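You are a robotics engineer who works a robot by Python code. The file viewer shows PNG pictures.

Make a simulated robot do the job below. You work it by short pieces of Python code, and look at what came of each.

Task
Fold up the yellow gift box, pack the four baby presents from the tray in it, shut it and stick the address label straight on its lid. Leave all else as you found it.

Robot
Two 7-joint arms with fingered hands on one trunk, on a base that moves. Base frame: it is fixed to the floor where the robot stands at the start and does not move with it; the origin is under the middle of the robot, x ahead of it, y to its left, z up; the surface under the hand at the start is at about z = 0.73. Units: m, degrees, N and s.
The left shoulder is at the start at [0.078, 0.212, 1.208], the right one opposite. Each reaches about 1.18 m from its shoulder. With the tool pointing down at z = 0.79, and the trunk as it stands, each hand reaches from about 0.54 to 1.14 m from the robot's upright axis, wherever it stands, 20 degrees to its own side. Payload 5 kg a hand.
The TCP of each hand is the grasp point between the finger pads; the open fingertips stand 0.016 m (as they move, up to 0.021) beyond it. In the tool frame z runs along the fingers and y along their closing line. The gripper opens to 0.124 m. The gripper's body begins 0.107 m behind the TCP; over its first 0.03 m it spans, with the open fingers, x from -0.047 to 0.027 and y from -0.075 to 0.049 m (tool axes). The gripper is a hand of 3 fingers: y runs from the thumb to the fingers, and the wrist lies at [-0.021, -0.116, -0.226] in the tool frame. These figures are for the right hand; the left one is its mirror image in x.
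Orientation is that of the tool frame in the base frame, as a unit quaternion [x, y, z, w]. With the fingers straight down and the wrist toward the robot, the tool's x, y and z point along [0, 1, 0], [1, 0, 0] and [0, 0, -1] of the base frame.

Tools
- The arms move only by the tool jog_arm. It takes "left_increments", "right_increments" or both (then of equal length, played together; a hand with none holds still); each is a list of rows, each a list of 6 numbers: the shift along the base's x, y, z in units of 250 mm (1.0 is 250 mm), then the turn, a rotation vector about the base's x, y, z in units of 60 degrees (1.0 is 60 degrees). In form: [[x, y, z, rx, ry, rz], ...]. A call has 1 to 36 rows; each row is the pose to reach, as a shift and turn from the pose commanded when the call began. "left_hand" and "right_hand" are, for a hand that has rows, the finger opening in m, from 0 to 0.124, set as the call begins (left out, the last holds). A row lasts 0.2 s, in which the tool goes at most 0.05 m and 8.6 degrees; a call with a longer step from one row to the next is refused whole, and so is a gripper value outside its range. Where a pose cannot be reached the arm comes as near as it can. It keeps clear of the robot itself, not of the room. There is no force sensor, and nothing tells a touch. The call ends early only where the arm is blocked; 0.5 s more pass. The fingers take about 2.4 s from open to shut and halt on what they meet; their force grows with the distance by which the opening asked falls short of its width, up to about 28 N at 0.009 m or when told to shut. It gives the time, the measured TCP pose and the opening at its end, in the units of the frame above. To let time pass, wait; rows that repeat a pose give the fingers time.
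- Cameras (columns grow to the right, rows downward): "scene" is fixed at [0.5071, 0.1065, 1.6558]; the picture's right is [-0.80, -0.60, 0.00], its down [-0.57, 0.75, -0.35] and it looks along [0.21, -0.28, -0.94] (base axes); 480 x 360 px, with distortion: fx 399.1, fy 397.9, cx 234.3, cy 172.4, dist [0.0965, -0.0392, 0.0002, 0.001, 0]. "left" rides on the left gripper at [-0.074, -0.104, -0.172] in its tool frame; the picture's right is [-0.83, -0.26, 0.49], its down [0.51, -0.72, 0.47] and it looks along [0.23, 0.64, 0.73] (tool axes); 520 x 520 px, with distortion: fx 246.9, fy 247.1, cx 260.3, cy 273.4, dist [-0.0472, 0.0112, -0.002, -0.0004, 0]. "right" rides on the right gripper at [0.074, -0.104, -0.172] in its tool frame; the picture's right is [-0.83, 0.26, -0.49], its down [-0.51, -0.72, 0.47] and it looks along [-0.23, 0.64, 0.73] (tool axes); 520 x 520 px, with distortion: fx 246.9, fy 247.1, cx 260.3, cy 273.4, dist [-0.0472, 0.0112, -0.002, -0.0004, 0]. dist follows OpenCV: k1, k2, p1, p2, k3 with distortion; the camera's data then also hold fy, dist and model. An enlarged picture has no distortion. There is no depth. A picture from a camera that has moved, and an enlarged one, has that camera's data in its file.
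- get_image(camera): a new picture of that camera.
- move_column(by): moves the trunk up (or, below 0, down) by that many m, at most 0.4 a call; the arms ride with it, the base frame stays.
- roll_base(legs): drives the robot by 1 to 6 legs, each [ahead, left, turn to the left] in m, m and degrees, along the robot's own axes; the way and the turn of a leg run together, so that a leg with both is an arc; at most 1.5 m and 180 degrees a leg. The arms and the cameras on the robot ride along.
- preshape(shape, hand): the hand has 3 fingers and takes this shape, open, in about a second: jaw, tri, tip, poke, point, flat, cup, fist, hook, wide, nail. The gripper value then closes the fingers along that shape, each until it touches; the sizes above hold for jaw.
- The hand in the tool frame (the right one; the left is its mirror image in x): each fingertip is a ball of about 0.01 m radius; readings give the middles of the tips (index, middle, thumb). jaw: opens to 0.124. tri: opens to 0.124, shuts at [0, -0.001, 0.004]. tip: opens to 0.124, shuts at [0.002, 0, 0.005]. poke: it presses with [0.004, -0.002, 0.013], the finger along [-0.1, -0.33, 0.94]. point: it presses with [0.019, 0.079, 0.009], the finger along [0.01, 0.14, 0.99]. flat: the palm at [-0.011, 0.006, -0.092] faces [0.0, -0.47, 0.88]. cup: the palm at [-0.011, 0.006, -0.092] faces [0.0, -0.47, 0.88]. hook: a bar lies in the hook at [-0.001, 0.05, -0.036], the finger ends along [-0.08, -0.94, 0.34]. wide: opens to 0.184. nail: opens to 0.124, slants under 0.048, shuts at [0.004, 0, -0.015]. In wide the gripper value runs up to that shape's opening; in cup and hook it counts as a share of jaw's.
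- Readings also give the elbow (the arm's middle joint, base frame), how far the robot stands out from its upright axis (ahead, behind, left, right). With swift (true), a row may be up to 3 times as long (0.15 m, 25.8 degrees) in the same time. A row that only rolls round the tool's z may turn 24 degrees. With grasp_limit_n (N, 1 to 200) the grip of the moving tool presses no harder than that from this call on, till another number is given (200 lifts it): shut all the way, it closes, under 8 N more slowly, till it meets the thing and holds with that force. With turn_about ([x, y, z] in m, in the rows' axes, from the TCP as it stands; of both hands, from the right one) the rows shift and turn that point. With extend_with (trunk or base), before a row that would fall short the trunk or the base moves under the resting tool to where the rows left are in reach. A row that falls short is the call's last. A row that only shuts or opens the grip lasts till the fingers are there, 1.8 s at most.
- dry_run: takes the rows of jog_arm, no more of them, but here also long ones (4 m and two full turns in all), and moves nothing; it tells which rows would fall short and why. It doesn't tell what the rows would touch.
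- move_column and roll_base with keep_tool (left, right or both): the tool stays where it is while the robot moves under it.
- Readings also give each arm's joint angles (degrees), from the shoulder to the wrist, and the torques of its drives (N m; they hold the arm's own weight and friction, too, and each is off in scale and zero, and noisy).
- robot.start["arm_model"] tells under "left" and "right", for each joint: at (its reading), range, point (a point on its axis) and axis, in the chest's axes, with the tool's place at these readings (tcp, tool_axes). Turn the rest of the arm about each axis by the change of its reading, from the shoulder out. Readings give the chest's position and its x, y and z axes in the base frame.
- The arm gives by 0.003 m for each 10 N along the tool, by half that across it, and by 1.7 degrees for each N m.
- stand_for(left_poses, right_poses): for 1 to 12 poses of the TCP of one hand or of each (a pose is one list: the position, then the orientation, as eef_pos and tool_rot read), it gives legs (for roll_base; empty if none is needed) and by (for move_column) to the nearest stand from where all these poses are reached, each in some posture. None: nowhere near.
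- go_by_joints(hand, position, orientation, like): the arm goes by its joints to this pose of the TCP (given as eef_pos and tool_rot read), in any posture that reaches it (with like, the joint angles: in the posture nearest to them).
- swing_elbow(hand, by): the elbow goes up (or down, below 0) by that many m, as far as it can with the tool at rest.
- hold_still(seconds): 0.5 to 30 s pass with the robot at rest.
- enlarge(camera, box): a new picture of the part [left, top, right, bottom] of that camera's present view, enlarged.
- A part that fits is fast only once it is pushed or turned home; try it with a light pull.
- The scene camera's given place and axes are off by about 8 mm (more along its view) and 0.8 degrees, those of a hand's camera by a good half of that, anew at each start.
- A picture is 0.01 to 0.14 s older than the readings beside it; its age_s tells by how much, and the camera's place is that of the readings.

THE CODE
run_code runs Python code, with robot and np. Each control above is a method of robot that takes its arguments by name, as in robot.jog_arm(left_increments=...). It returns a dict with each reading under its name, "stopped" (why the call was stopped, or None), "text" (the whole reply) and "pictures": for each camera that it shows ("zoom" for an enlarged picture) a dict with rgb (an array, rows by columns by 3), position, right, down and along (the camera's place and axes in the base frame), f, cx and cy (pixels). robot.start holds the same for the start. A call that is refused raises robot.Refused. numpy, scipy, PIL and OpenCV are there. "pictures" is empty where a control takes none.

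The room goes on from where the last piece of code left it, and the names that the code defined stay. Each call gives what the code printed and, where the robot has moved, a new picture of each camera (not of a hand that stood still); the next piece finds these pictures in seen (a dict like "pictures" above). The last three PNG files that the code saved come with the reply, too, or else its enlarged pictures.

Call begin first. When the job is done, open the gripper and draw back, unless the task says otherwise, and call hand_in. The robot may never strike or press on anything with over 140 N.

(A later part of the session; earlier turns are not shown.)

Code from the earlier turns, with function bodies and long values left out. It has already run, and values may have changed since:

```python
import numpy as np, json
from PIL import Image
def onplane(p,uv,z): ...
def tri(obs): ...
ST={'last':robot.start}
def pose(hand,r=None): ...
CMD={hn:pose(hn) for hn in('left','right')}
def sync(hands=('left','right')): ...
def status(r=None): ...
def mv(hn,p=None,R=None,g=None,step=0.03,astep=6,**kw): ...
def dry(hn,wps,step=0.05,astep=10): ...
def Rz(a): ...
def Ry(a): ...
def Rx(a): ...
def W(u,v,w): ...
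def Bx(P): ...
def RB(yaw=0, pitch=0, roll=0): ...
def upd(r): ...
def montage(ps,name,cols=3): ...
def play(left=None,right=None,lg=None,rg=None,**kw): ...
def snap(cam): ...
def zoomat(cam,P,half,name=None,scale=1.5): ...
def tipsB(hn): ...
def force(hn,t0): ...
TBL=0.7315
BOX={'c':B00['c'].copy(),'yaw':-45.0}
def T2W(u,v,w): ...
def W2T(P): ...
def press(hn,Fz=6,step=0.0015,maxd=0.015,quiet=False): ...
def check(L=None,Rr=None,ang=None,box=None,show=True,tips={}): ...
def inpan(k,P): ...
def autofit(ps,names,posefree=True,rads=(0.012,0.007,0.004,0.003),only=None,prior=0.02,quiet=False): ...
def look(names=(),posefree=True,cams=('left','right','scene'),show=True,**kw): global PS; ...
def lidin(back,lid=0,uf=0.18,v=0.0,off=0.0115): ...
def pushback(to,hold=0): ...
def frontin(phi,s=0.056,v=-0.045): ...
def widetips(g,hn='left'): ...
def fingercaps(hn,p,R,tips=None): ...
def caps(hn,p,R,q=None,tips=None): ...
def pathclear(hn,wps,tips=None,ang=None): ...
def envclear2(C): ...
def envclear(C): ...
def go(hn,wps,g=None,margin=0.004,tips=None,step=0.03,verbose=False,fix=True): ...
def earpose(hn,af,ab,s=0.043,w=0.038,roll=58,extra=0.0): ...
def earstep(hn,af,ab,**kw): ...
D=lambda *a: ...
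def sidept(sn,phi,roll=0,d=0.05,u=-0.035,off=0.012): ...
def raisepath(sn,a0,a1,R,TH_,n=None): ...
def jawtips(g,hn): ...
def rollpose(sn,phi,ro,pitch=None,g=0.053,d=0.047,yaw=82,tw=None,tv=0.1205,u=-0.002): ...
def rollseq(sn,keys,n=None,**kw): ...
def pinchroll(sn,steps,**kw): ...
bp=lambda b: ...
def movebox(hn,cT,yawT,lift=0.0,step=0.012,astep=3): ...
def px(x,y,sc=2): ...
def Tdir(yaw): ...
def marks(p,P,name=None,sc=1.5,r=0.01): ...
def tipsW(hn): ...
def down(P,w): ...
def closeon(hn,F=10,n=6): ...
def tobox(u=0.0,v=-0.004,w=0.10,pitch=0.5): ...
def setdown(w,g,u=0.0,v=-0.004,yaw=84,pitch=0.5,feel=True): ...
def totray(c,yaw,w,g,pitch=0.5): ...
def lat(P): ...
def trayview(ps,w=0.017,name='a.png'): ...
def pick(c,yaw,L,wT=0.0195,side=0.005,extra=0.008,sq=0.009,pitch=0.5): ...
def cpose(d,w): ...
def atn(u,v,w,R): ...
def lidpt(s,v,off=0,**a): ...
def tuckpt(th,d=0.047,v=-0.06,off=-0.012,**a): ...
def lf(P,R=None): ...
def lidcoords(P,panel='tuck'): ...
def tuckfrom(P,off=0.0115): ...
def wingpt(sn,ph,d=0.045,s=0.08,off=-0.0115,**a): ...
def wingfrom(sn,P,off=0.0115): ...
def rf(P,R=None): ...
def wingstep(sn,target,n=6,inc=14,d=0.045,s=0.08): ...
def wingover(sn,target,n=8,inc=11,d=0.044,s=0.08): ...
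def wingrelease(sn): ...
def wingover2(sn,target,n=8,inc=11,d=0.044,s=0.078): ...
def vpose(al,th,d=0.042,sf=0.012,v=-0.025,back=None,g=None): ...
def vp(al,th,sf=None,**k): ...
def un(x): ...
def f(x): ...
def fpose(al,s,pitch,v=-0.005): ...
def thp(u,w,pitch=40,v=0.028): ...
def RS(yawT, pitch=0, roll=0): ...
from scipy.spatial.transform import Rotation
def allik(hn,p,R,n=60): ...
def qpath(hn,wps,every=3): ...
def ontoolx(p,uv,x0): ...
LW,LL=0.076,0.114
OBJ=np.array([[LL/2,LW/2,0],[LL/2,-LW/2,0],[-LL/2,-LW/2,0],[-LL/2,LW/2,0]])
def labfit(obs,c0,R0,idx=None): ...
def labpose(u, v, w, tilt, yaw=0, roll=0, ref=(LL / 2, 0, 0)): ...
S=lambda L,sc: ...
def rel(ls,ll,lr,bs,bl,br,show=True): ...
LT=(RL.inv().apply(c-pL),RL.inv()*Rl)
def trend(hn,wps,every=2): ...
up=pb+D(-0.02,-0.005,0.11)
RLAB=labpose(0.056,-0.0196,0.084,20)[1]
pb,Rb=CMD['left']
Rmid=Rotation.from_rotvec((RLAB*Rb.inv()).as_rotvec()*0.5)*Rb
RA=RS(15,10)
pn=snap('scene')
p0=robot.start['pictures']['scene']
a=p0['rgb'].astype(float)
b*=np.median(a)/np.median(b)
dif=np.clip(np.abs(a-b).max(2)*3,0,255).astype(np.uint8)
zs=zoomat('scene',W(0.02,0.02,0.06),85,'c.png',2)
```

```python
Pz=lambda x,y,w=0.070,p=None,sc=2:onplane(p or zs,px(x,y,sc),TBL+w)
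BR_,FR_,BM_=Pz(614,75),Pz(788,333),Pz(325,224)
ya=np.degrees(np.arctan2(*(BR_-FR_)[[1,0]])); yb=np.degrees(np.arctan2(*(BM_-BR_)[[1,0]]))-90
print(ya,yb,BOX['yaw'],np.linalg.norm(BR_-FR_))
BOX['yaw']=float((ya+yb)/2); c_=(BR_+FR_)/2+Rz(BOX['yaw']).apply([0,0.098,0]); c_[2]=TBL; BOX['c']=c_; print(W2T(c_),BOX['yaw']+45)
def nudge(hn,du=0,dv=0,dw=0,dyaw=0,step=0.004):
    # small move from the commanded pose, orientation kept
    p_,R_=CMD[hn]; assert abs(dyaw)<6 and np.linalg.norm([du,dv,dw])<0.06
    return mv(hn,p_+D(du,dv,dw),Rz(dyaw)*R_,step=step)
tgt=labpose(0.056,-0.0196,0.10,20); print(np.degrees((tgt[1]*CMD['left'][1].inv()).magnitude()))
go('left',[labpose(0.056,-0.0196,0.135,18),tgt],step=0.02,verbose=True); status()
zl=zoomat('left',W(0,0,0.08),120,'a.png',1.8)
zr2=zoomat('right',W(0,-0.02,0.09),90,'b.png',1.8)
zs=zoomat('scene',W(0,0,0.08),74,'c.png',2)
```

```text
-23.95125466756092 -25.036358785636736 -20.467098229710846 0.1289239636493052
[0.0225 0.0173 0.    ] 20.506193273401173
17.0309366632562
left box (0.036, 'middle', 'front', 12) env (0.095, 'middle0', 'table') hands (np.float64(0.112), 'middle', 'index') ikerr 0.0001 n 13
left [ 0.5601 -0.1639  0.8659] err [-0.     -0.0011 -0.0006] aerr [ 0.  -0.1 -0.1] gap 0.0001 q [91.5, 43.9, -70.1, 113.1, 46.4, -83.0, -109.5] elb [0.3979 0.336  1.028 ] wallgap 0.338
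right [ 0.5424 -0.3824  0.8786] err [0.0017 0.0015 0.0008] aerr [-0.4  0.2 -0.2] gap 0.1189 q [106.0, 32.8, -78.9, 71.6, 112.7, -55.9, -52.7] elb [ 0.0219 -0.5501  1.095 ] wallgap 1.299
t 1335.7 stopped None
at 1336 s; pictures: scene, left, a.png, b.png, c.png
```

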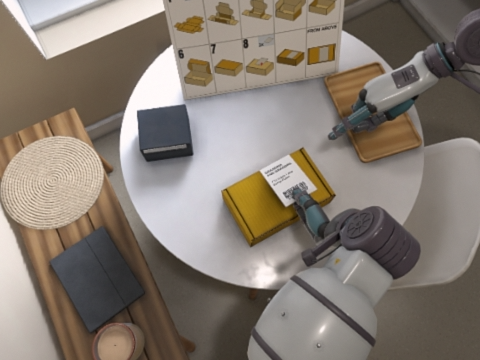

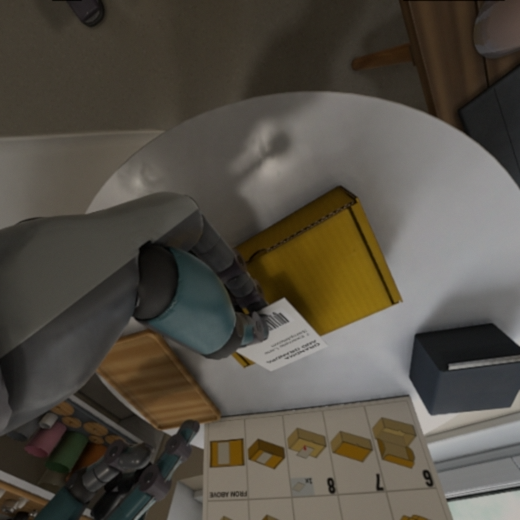

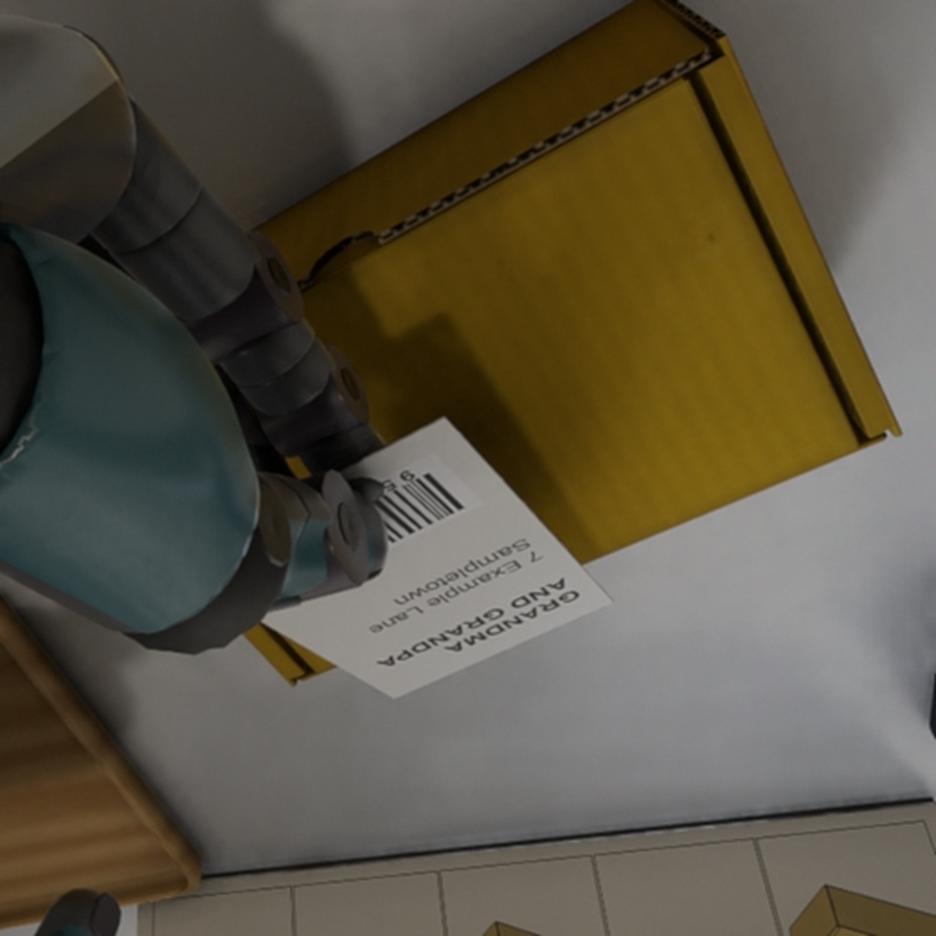

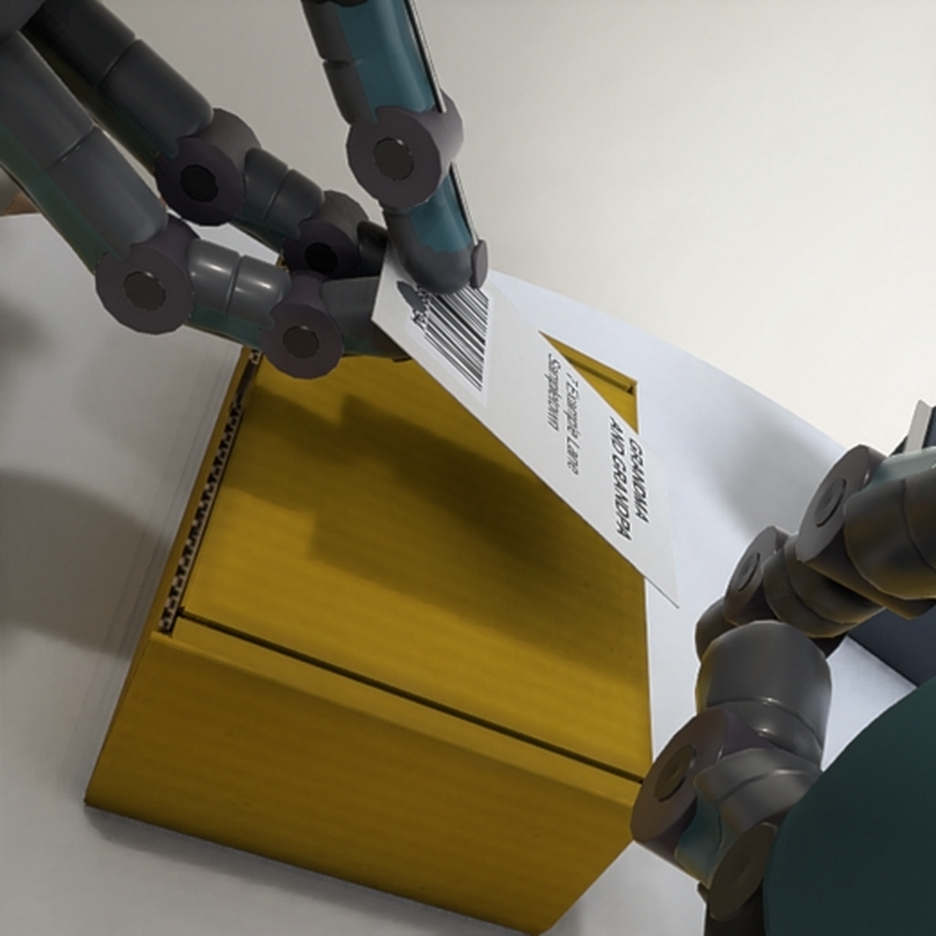

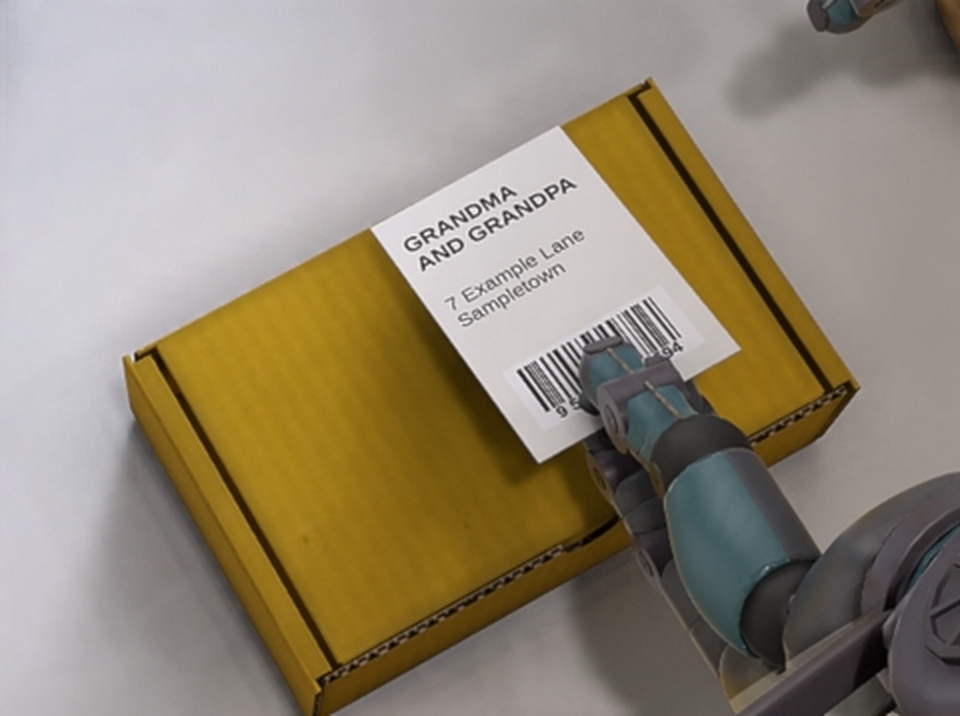

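```python
def measure(ls,ll,lr,bs,bl,br):
    rel(ls,ll,lr,bs,bl,br)
    pL_,RL_=pose('left'); Rl_=RL_*LT[1]; c0_=pL_+RL_.apply(LT[0])
    print('pred',[Bx(c0_+Rl_.apply(o)).round(4) for o in OBJ])
    for nm,o in [('left',[(zl,S(ll,1.8))]),('scene',[(zs,S(ls,2))]),('all',[(zl,S(ll,1.8)),(zs,S(ls,2)),(zr2,S(lr,1.8))])]:
        c_,R_,e=labfit(o,c0_,Rl_); print(nm,Bx(c_).round(4),(Rz(-BOX['yaw'])*R_).as_euler('ZYX',degrees=True).round(1),e)
    L=np.array([Bx(onplane(zs,a,TBL+0.070)) for a in S(bs,2)]); print(L.round(4))
    a1=np.degrees(np.arctan2(L[0,1]-L[3,1],L[0,0]-L[3,0])); a2=np.degrees(np.arctan2(L[1,1]-L[2,1],L[1,0]-L[2,0]))
    a3=np.degrees(np.arctan2(-(L[0,0]-L[1,0]),L[0,1]-L[1,1])); a4=np.degrees(np.arctan2(-(L[3,0]-L[2,0]),L[3,1]-L[2,1]))
    print('lid centre',L.mean(0).round(4),'yaw',np.round([a1,a2,a3,a4],2))
measure([(371,227),(557,125),(741,349),(538,464)],[(613,602),(394,699),None,(443,416)],[None,(679,607),(372,317),None],
        [(158,346),(627,95),(826,391),(337,664)],[(861,445),(307,675),None,(685,78)],[(629,380),None,(183,610),None])
```

```text
label FL [('s+l', array([0.0594, 0.0153, 0.0932]), np.float64(0.0015))]
label FR [('s+l', array([ 0.0598, -0.0613,  0.0969]), np.float64(0.0004)), ('s+r', array([ 0.058 , -0.0595,  0.1046]), np.float64(0.0007)), ('l+r', array([ 0.0578, -0.0583,  0.102 ]), np.float64(0.0023))]
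label NR [('s+r', array([-0.0489, -0.0583,  0.1434]), np.float64(0.0012))]
label NL [('s+l', array([-0.0481,  0.0164,  0.128 ]), np.float64(0.0012))]
lid FL [('s+l', array([0.0637, 0.099 , 0.0686]), np.float64(0.0024)), ('s+r', array([0.0606, 0.0982, 0.0794]), np.float64(0.0008)), ('l+r', array([0.0589, 0.1007, 0.076 ]), np.float64(0.0025))]
lid FR [('s+l', array([ 0.0661, -0.1008,  0.0662]), np.float64(0.0011))]
lid NR [('s+r', array([-0.0633, -0.0982,  0.0735]), np.float64(0.0012))]
lid NL [('s+l', array([-0.0656,  0.0987,  0.0669]), np.float64(0.002))]
pred [array([0.0566, 0.0172, 0.0996]), array([ 0.0564, -0.0588,  0.0995]), array([-0.0507, -0.0586,  0.1384]), array([-0.0506,  0.0174,  0.1384])]
left [ 0.0014 -0.0191  0.1181] [-1.  19.3 -3.3] 0.0
scene [ 0.0043 -0.022   0.1186] [-0.7 19.3 -2.8] 0.31
all [ 0.004  -0.0207  0.1188] [-0.9 20.3 -5.5] 3.27
[[ 0.0643  0.0969  0.07  ]
 [ 0.0655 -0.0985  0.07  ]
 [-0.064  -0.0994  0.07  ]
 [-0.0646  0.0976  0.07  ]]
lid centre [ 0.0003 -0.0008  0.07  ] yaw [-0.29  0.44  0.35  0.16]
at 1336 s; pictures: none, as the robot has not moved
```

```python
pL,RL=pose('left'); Rl=Rz(BOX['yaw']-0.85)*Ry(19.4)*Rx(-3.2); c_=W(0.0590,-0.0225,0.0983)-Rl.apply([LL/2,0,0])
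LT=(RL.inv().apply(c_-pL),RL.inv()*Rl)
BOX['c']=W(0.0003,-0.0008,0); BOX['yaw']+=0.2
tgt=labpose(0.056,-0.0196,0.078,20); da=np.degrees((tgt[1]*CMD['left'][1].inv()).magnitude()); print(da); assert da<8
go('left',[tgt],step=0.008,verbose=True); status()
zl=zoomat('left',W(0,0,0.08),120,'a.png',1.8)
zr2=zoomat('right',W(0,-0.02,0.09),90,'b.png',1.8)
zs=zoomat('scene',W(0,0,0.08),74,'c.png',2)
```

```text
3.1239681609588006
left box (0.018, 'middle', 'front', 1) env (0.076, 'middle0', 'table') hands (np.float64(0.118), 'middle', 'index') ikerr 0.0001 n 2
left [ 0.5588 -0.1626  0.8466] err [ 0.0006 -0.     -0.0004] aerr [-0.2  0.1 -0.1] gap 0.0001 q [91.2, 42.9, -71.7, 112.1, 44.7, -84.3, -109.8] elb [0.4025 0.323  1.0212] wallgap 0.348
right [ 0.5424 -0.3823  0.8787] err [0.0017 0.0016 0.0009] aerr [-0.4  0.2 -0.2] gap 0.1189 q [106.0, 32.8, -78.9, 71.6, 112.7, -55.9, -52.7] elb [ 0.0219 -0.5501  1.095 ] wallgap 1.299
t 1336.7 stopped None
at 1337 s; pictures: scene, left, a.png, b.png, c.png
```

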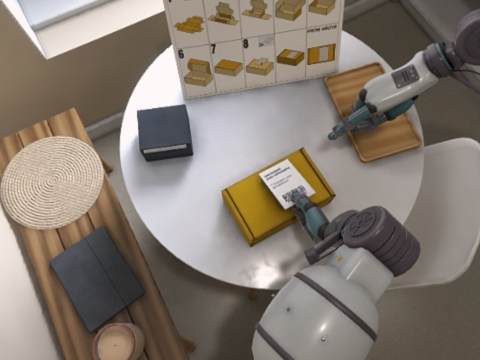

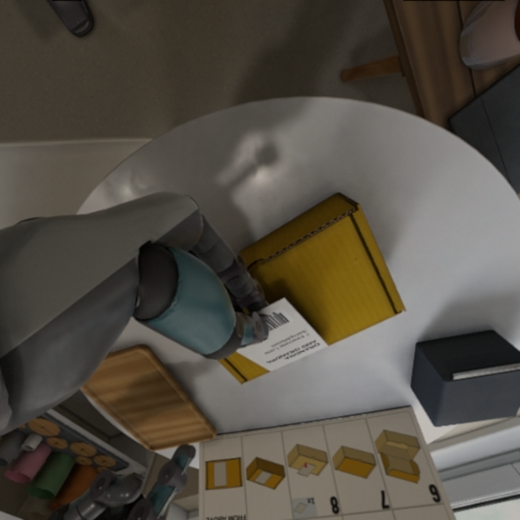

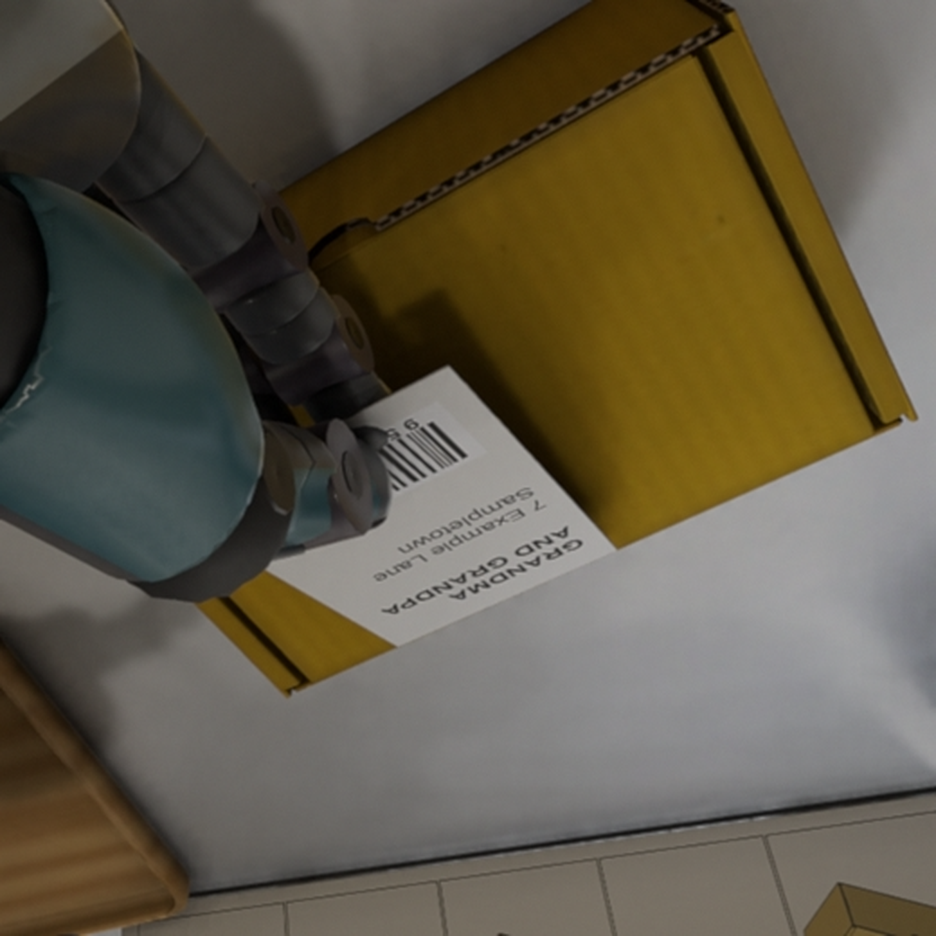

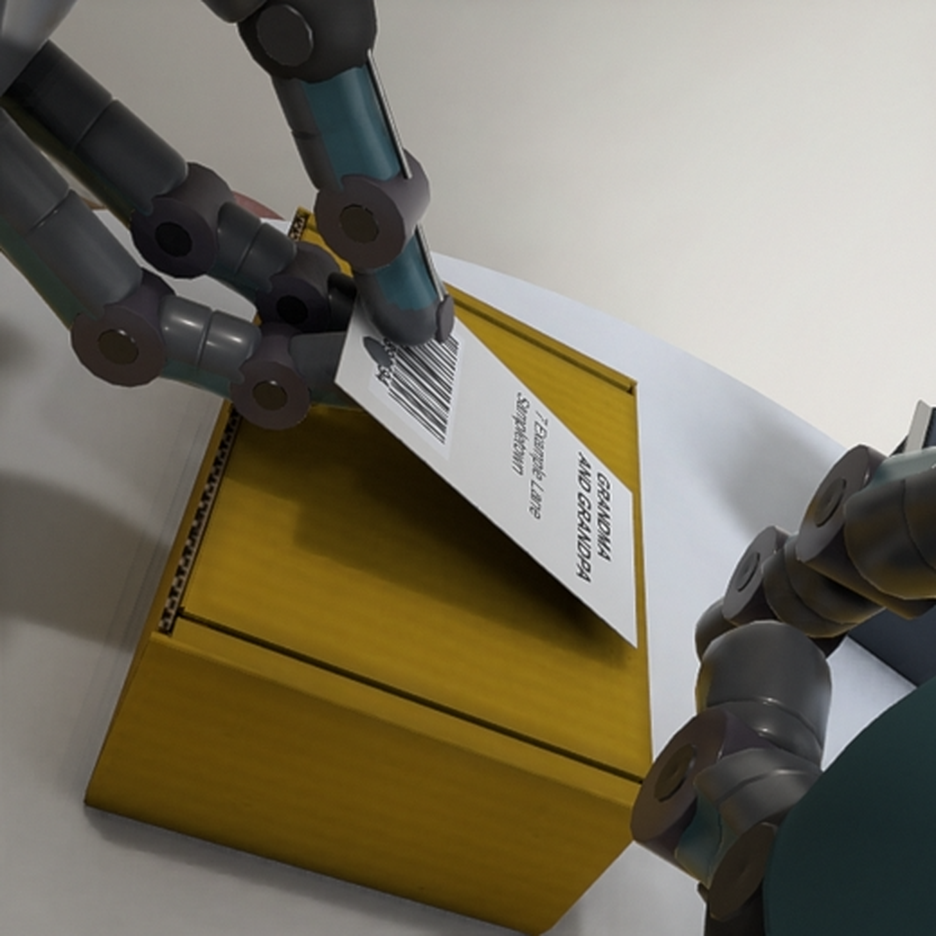

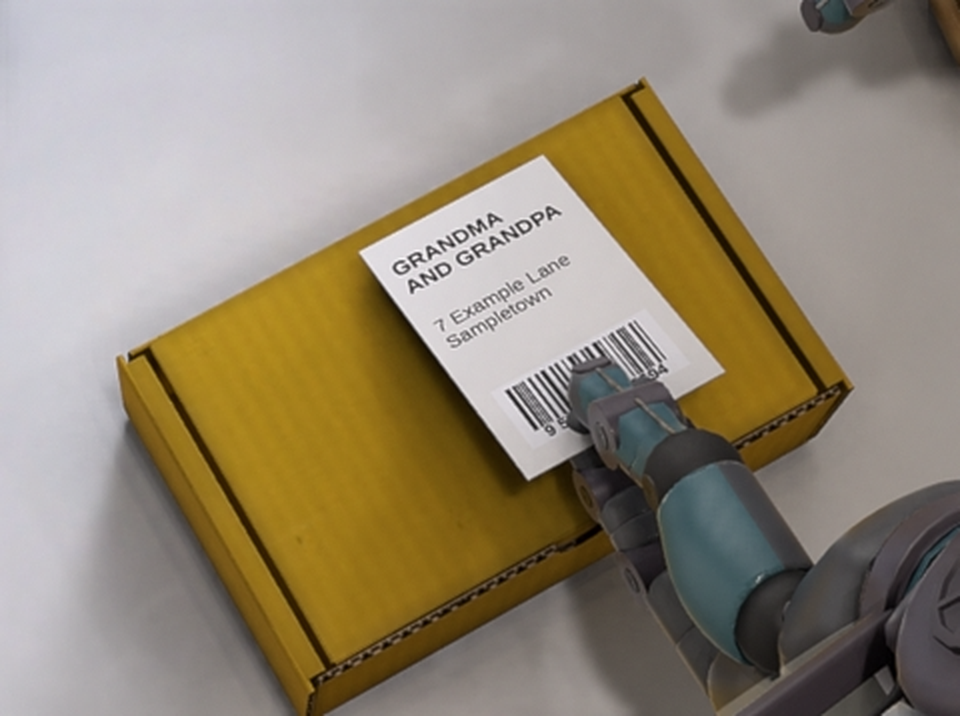

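```python
measure([(359,251),(544,154),(726,372),(528,480)],[(618,549),(399,646),None,(449,366)],[(631,490),(637,648),(335,381),None],
        [(151,347),(620,96),(819,392),(330,664)],[(875,429),(307,682),None,(694,54)],[(629,380),None,(183,610),None])
PR2=np.array(ST['last']['right_fingertips'][0]); print(PR2)
RR=RB(72,10)
def rp(u,v,w): return (W(u,v,w)-RR.apply(PR2),RR)
check(None,rp(0.046,-0.02,0.085))
go('right',[rp(0.046,-0.07,0.135),rp(0.046,-0.02,0.108)],verbose=True,step=0.02)
print(tipsB('right')); status()
zl=zoomat('left',W(0.02,-0.02,0.08),80,'a.png',1.8)
zr2=zoomat('right',W(0.02,-0.02,0.09),110,'b.png',1.8)
zs=zoomat('scene',W(0,0,0.08),74,'c.png',2)
```

```text
label FL [('s+l', array([0.057 , 0.0191, 0.0772]), np.float64(0.0019)), ('s+r', array([0.0552, 0.0187, 0.0851]), np.float64(0.0003)), ('l+r', array([0.0553, 0.022 , 0.0814]), np.float64(0.0022))]
label FR [('s+l', array([ 0.0573, -0.0582,  0.0762]), np.float64(0.0015)), ('s+r', array([ 0.0554, -0.0575,  0.0842]), np.float64(0.0009)), ('l+r', array([ 0.0562, -0.0546,  0.0805]), np.float64(0.0021))]
label NR [('s+r', array([-0.051 , -0.057 ,  0.1235]), np.float64(0.0013))]
label NL [('s+l', array([-0.0503,  0.019 ,  0.1154]), np.float64(0.0019))]
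lid FL [('s+l', array([0.0632, 0.0998, 0.0697]), np.float64(0.0022)), ('s+r', array([0.0605, 0.0991, 0.0794]), np.float64(0.0007)), ('l+r', array([0.0589, 0.1013, 0.0762]), np.float64(0.0025))]
lid FR [('s+l', array([ 0.0658, -0.0988,  0.0661]), np.float64(0.0001))]
lid NR [('s+r', array([-0.0641, -0.0969,  0.0734]), np.float64(0.0013))]
lid NL [('s+l', array([-0.0659,  0.1   ,  0.0705]), np.float64(0.0018))]
pred [array([0.0566, 0.0183, 0.0775]), array([ 0.0565, -0.0577,  0.0778]), array([-0.0507, -0.0574,  0.1168]), array([-0.0505,  0.0186,  0.1165])]
left [ 0.0002 -0.0161  0.1   ] [-0.2 20.4 -0.2] 0.0
scene [ 0.0014 -0.0192  0.1036] [-0.2 20.3  0.4] 0.01
all [ 0.0018 -0.018   0.1017] [ 0.3 20.6 -0.5] 3.29
[[ 0.0641  0.0978  0.07  ]
 [ 0.0646 -0.0975  0.07  ]
 [-0.0649 -0.0981  0.07  ]
 [-0.0644  0.0987  0.07  ]]
lid centre [-0.0002  0.0002  0.07  ] yaw [-0.41  0.24  0.15 -0.13]
[ 0.0199  0.0779 -0.0004]
  left env 0.104 palm/table box [(0.027, 'middle0', 'front'), (0.037, 'index0', 'front')]
  right q=[103, 22, -83, 66, 107, -46, -46] elbz=1.06 env 0.152 fore/chair box [(0.037, 'middle0', 'back'), (0.04, 'thumb0', 'sideR')] | hands 0.058 ('middle', 'thumb')
right box (0.026, 'index', 'lid', 9) env (0.096, 'index', 'table') hands (np.float64(0.062), 'thumb', 'middle') ikerr 0.0001 n 10
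[[ 0.0463 -0.0186  0.1064]
 [ 0.0473 -0.1231  0.1611]
 [ 0.0282 -0.0614  0.1319]]
left [ 0.5583 -0.1627  0.8465] err [ 0.0001 -0.0001 -0.0005] aerr [-0.2  0.2  0. ] gap 0.0001 q [91.4, 42.9, -71.6, 112.2, 44.9, -84.6, -109.8] elb [0.4046 0.3233 1.0212] wallgap 0.347
right [ 0.6031 -0.2752  0.8247] err [-0.0004  0.0014 -0.0009] aerr [-0.   0.1  0. ] gap 0.1189 q [104.4, 22.4, -82.6, 67.5, 106.9, -47.3, -44.6] elb [ 0.0843 -0.4953  1.0714] wallgap 1.223
t 1339.2 stopped None
at 1339 s; pictures: scene, right, a.png, b.png, c.png
```

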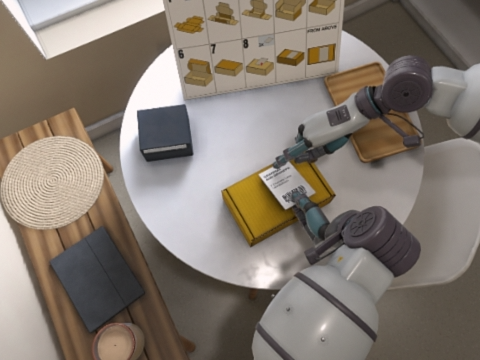

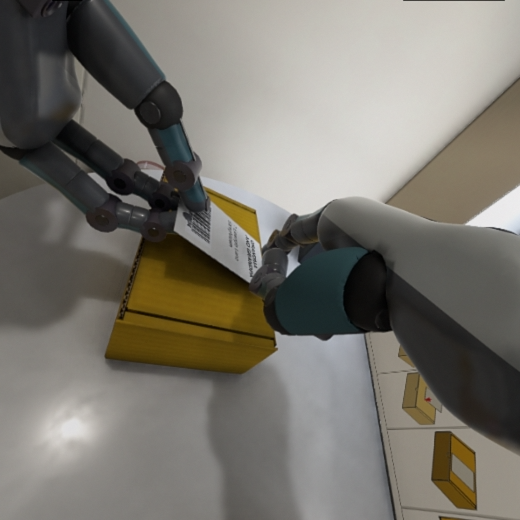

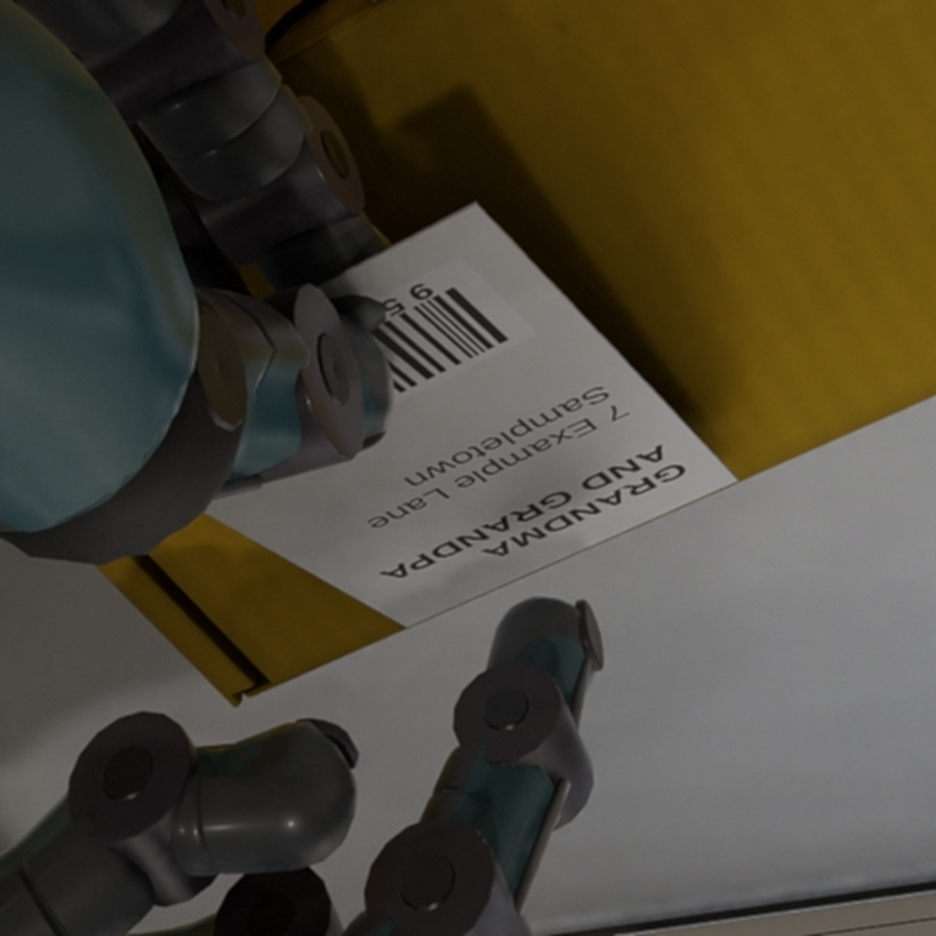

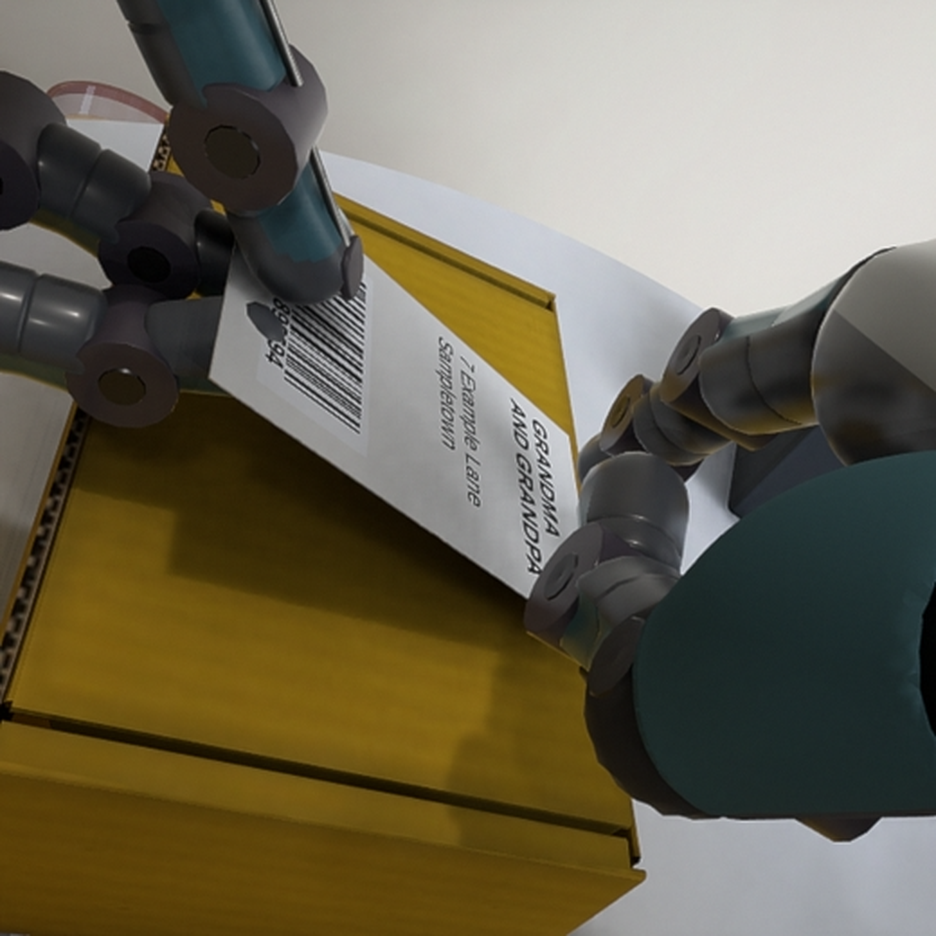

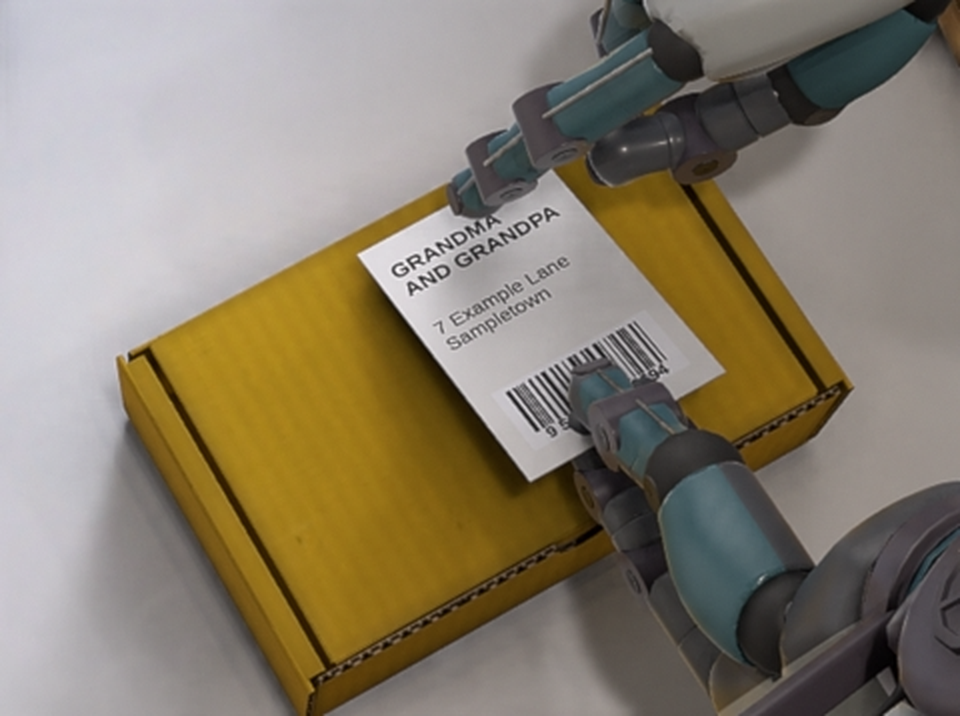

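```python
X,e=tri([(zs,px(478,191,2)),(zl,px(540,645,1.8))]); print('tip',Bx(X).round(4),e)
nudge('left',dw=-0.004); nudge('left',dw=-0.004)
print(Rz(-BOX['yaw']).apply(pose('left')[0]-CMD['left'][0]).round(4))
zl=zoomat('left',W(0.02,-0.02,0.08),80,'a.png',1.8)
zr2=zoomat('right',W(-0.01,-0.02,0.08),120,'b.png',1.8)
zs=zoomat('scene',W(0,0,0.08),74,'c.png',2)
```

```text
tip [ 0.049  -0.0236  0.1019] [0.0011 0.0011]
[ 0.0014 -0.0029  0.001 ]
at 1340 s; pictures: scene, left, a.png, b.png, c.png
```

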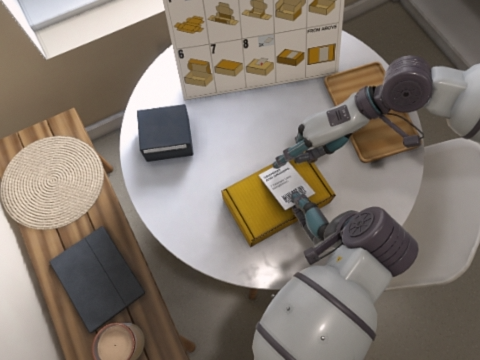

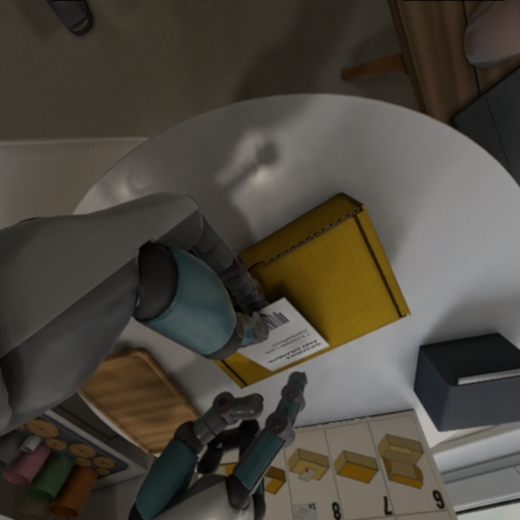

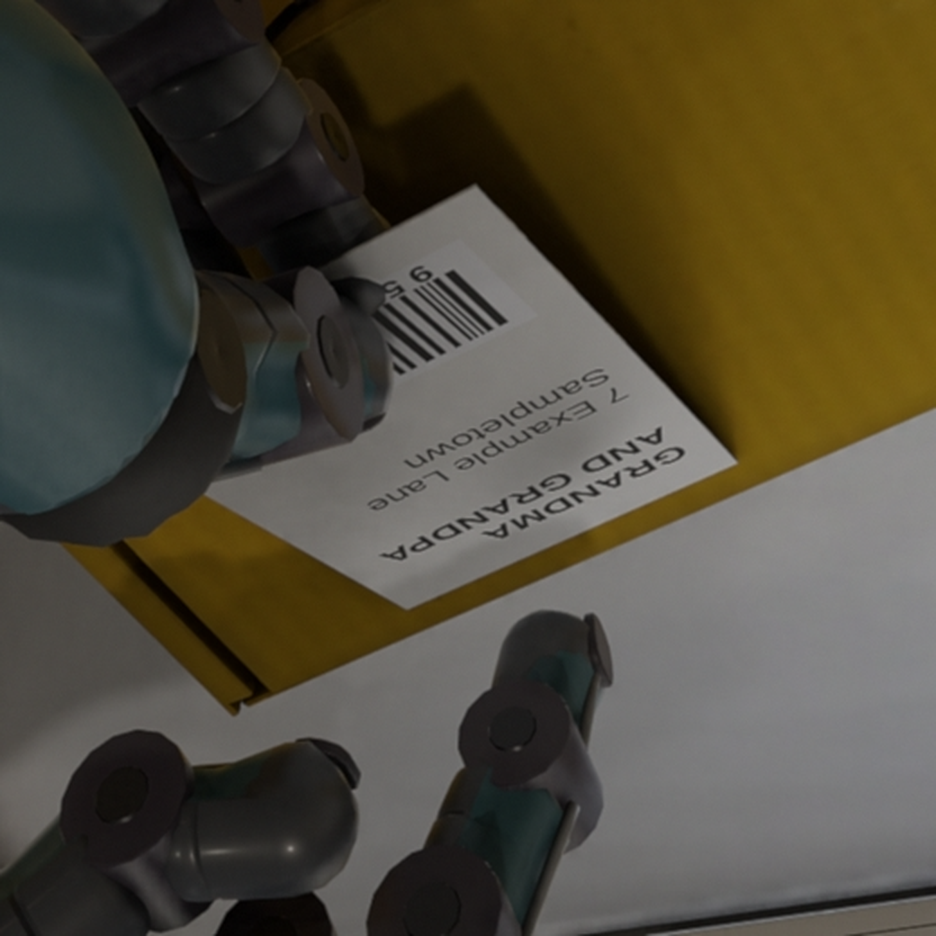

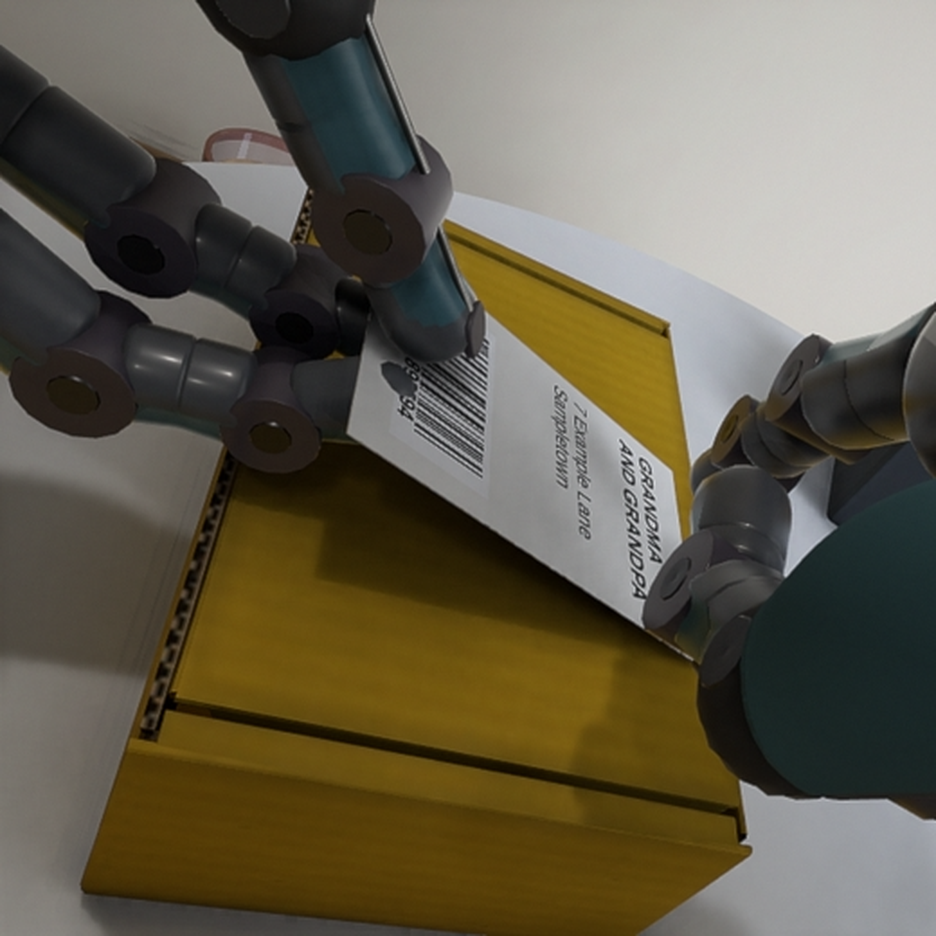

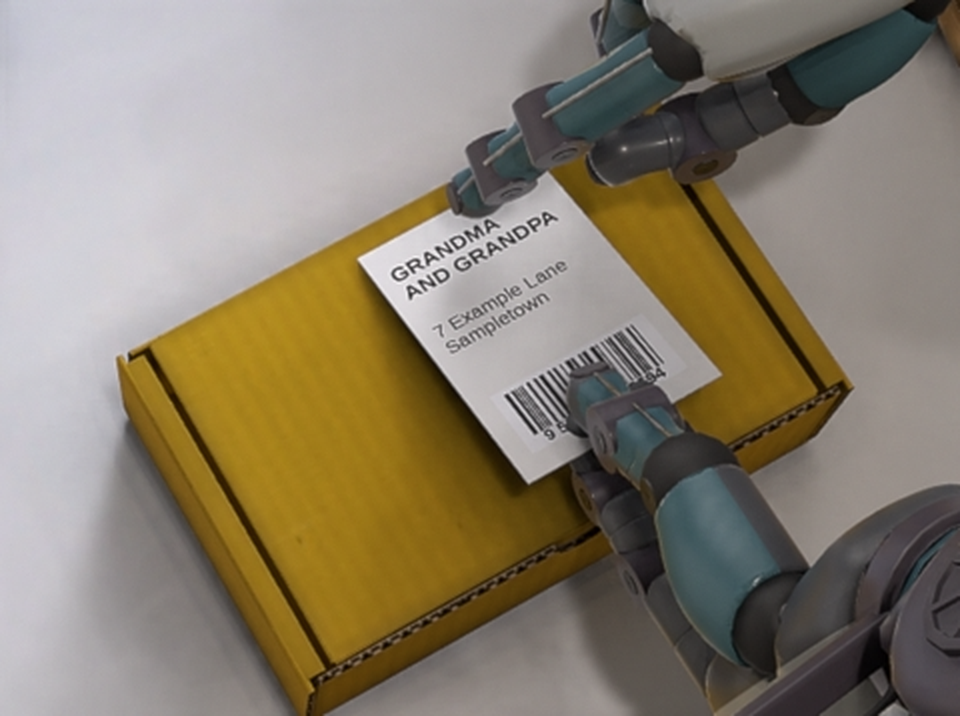

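```python
nudge('right',du=-0.0015,dv=0.002,dw=-0.012,step=0.006)
nudge('right',dw=-0.002)
tR=press('right',Fz=4,step=0.0012,maxd=0.016)
print(force('right',tR)); status()
zl=zoomat('left',W(0.02,-0.02,0.08),80,'a.png',1.8)
zr2=zoomat('right',W(-0.01,-0.02,0.08),120,'b.png',1.8)
zs=zoomat('scene',W(0,0,0.08),74,'c.png',2)
```

```text
press right [(0.0705, -0.0018, 1.7), (0.0693, -0.0018, 2.5), (0.0681, -0.0019, 2.7), (0.0669, 0.0002, 4.2)] tips w [0.0826 0.1346 0.1063]
[2.  0.9 4.2]
left [ 0.558  -0.1653  0.8403] err [-0.0002 -0.0027  0.0013] aerr [-0.2  0.2  0.1] gap 0.0001 q [90.7, 42.7, -72.0, 111.6, 44.1, -83.8, -109.8] elb [0.4    0.3269 1.0176] wallgap 0.346
right [ 0.6022 -0.2729  0.7986] err [-0.0007  0.0012  0.0002] aerr [ 0.6 -0.2 -0.2] gap 0.1191 q [102.3, 21.9, -82.7, 66.3, 107.4, -45.7, -46.6] elb [ 0.0838 -0.4915  1.0556] wallgap 1.22
t 1347.0 stopped None
at 1347 s; pictures: scene, right, a.png, b.png, c.png
```

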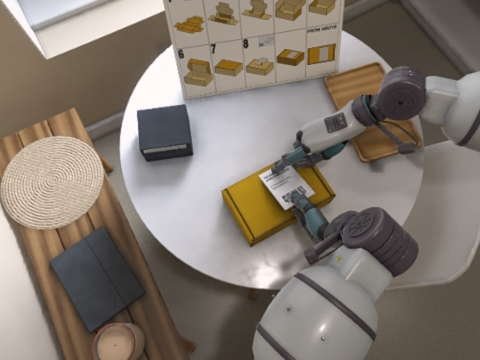

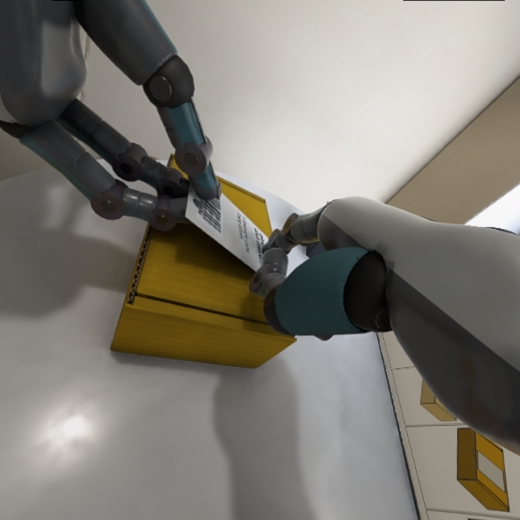

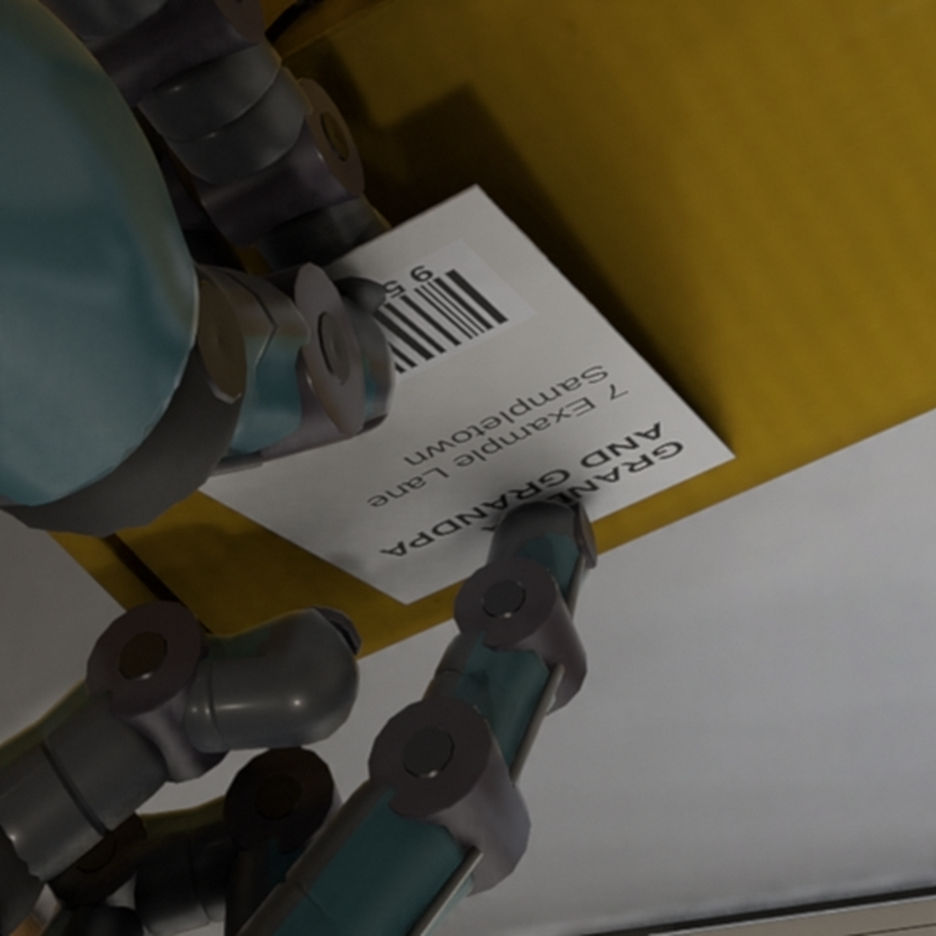

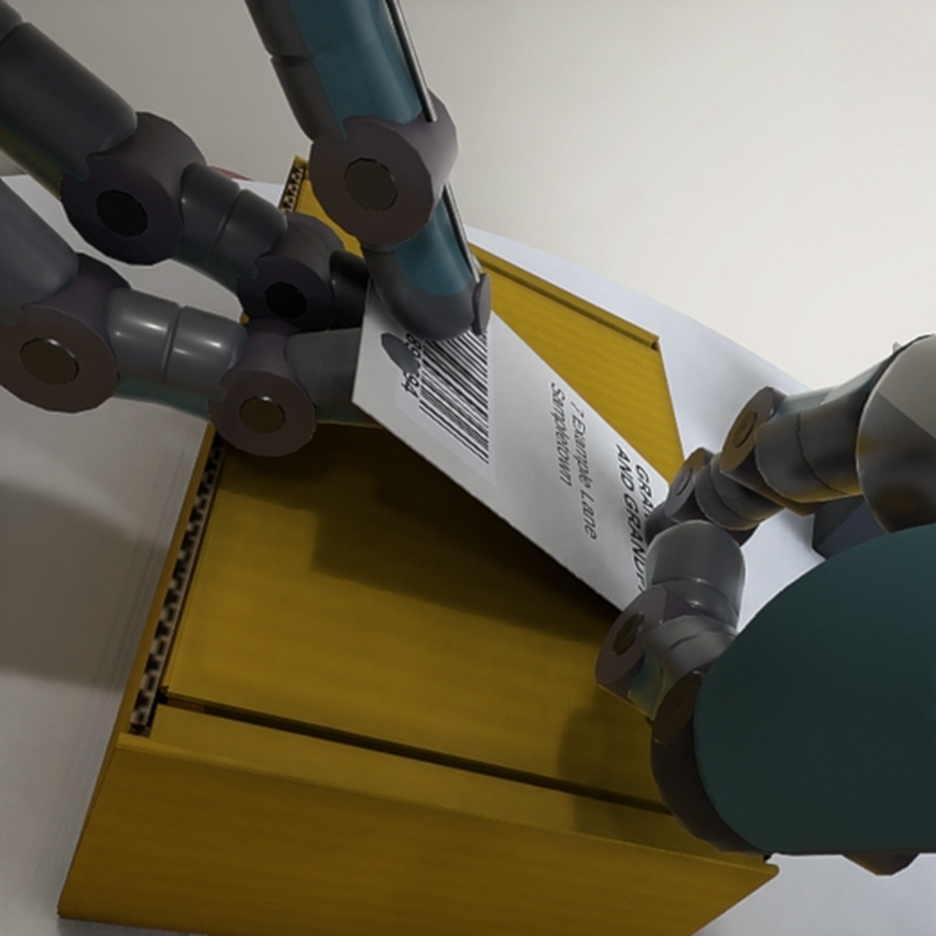

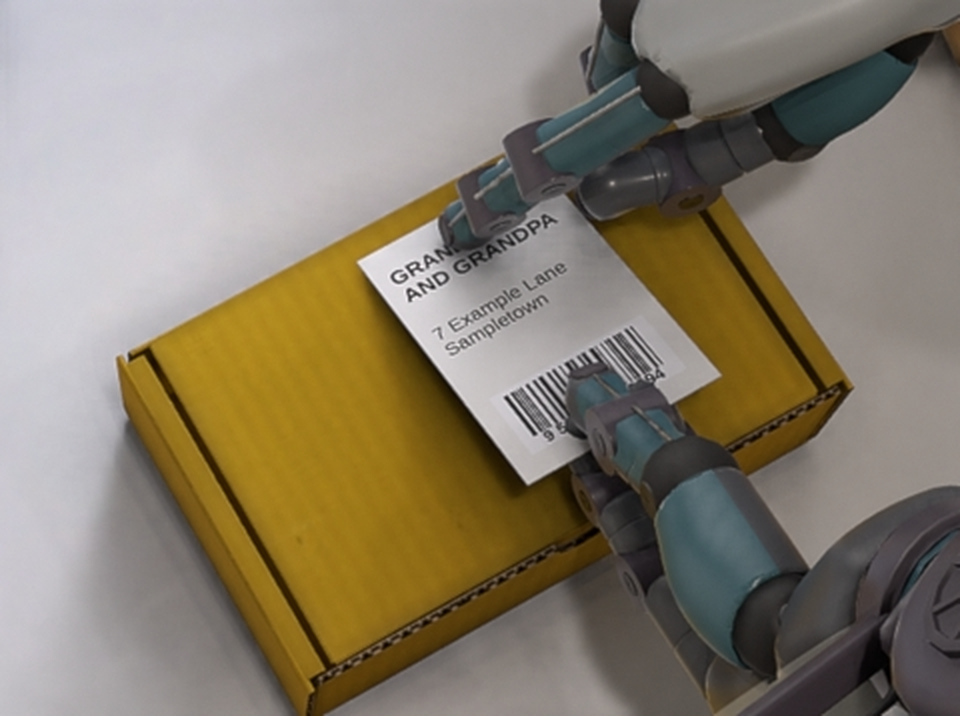

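```python
p_,R_=CMD['left']
r=play(left=[(p_+D(0.0005,0,0.002),R_),(p_+D(0.001,0,0.004),R_)]+[(p_+D(0.001,0,0.004),R_)]*3,lg=0.010)
print(r['left_finger_gap'],r['left_fingertips'],force('right',tR))
nudge('right',dw=-0.0012); print(force('right',tR),tipsB('right')[0],tipsB('left'))
zl=zoomat('left',W(0.02,-0.02,0.08),80,'a.png',1.8)
zr2=zoomat('right',W(-0.01,-0.02,0.08),120,'b.png',1.8)
zs=zoomat('scene',W(0,0,0.08),74,'c.png',2)
```

```text
0.0116 [[-0.0088, 0.015, 0.0044], [0.0149, 0.0166, 0.0048], [-0.0006, -0.0155, 0.0033]] [1.6 1.7 4.2]
[1.4 1.3 4.5] [ 0.0452 -0.0176  0.0822] [[-0.0496 -0.0059  0.0955]
 [-0.0494 -0.0297  0.0947]
 [-0.0371 -0.013   0.1237]]
at 1349 s; pictures: scene, right, left, a.png, b.png, c.png
```

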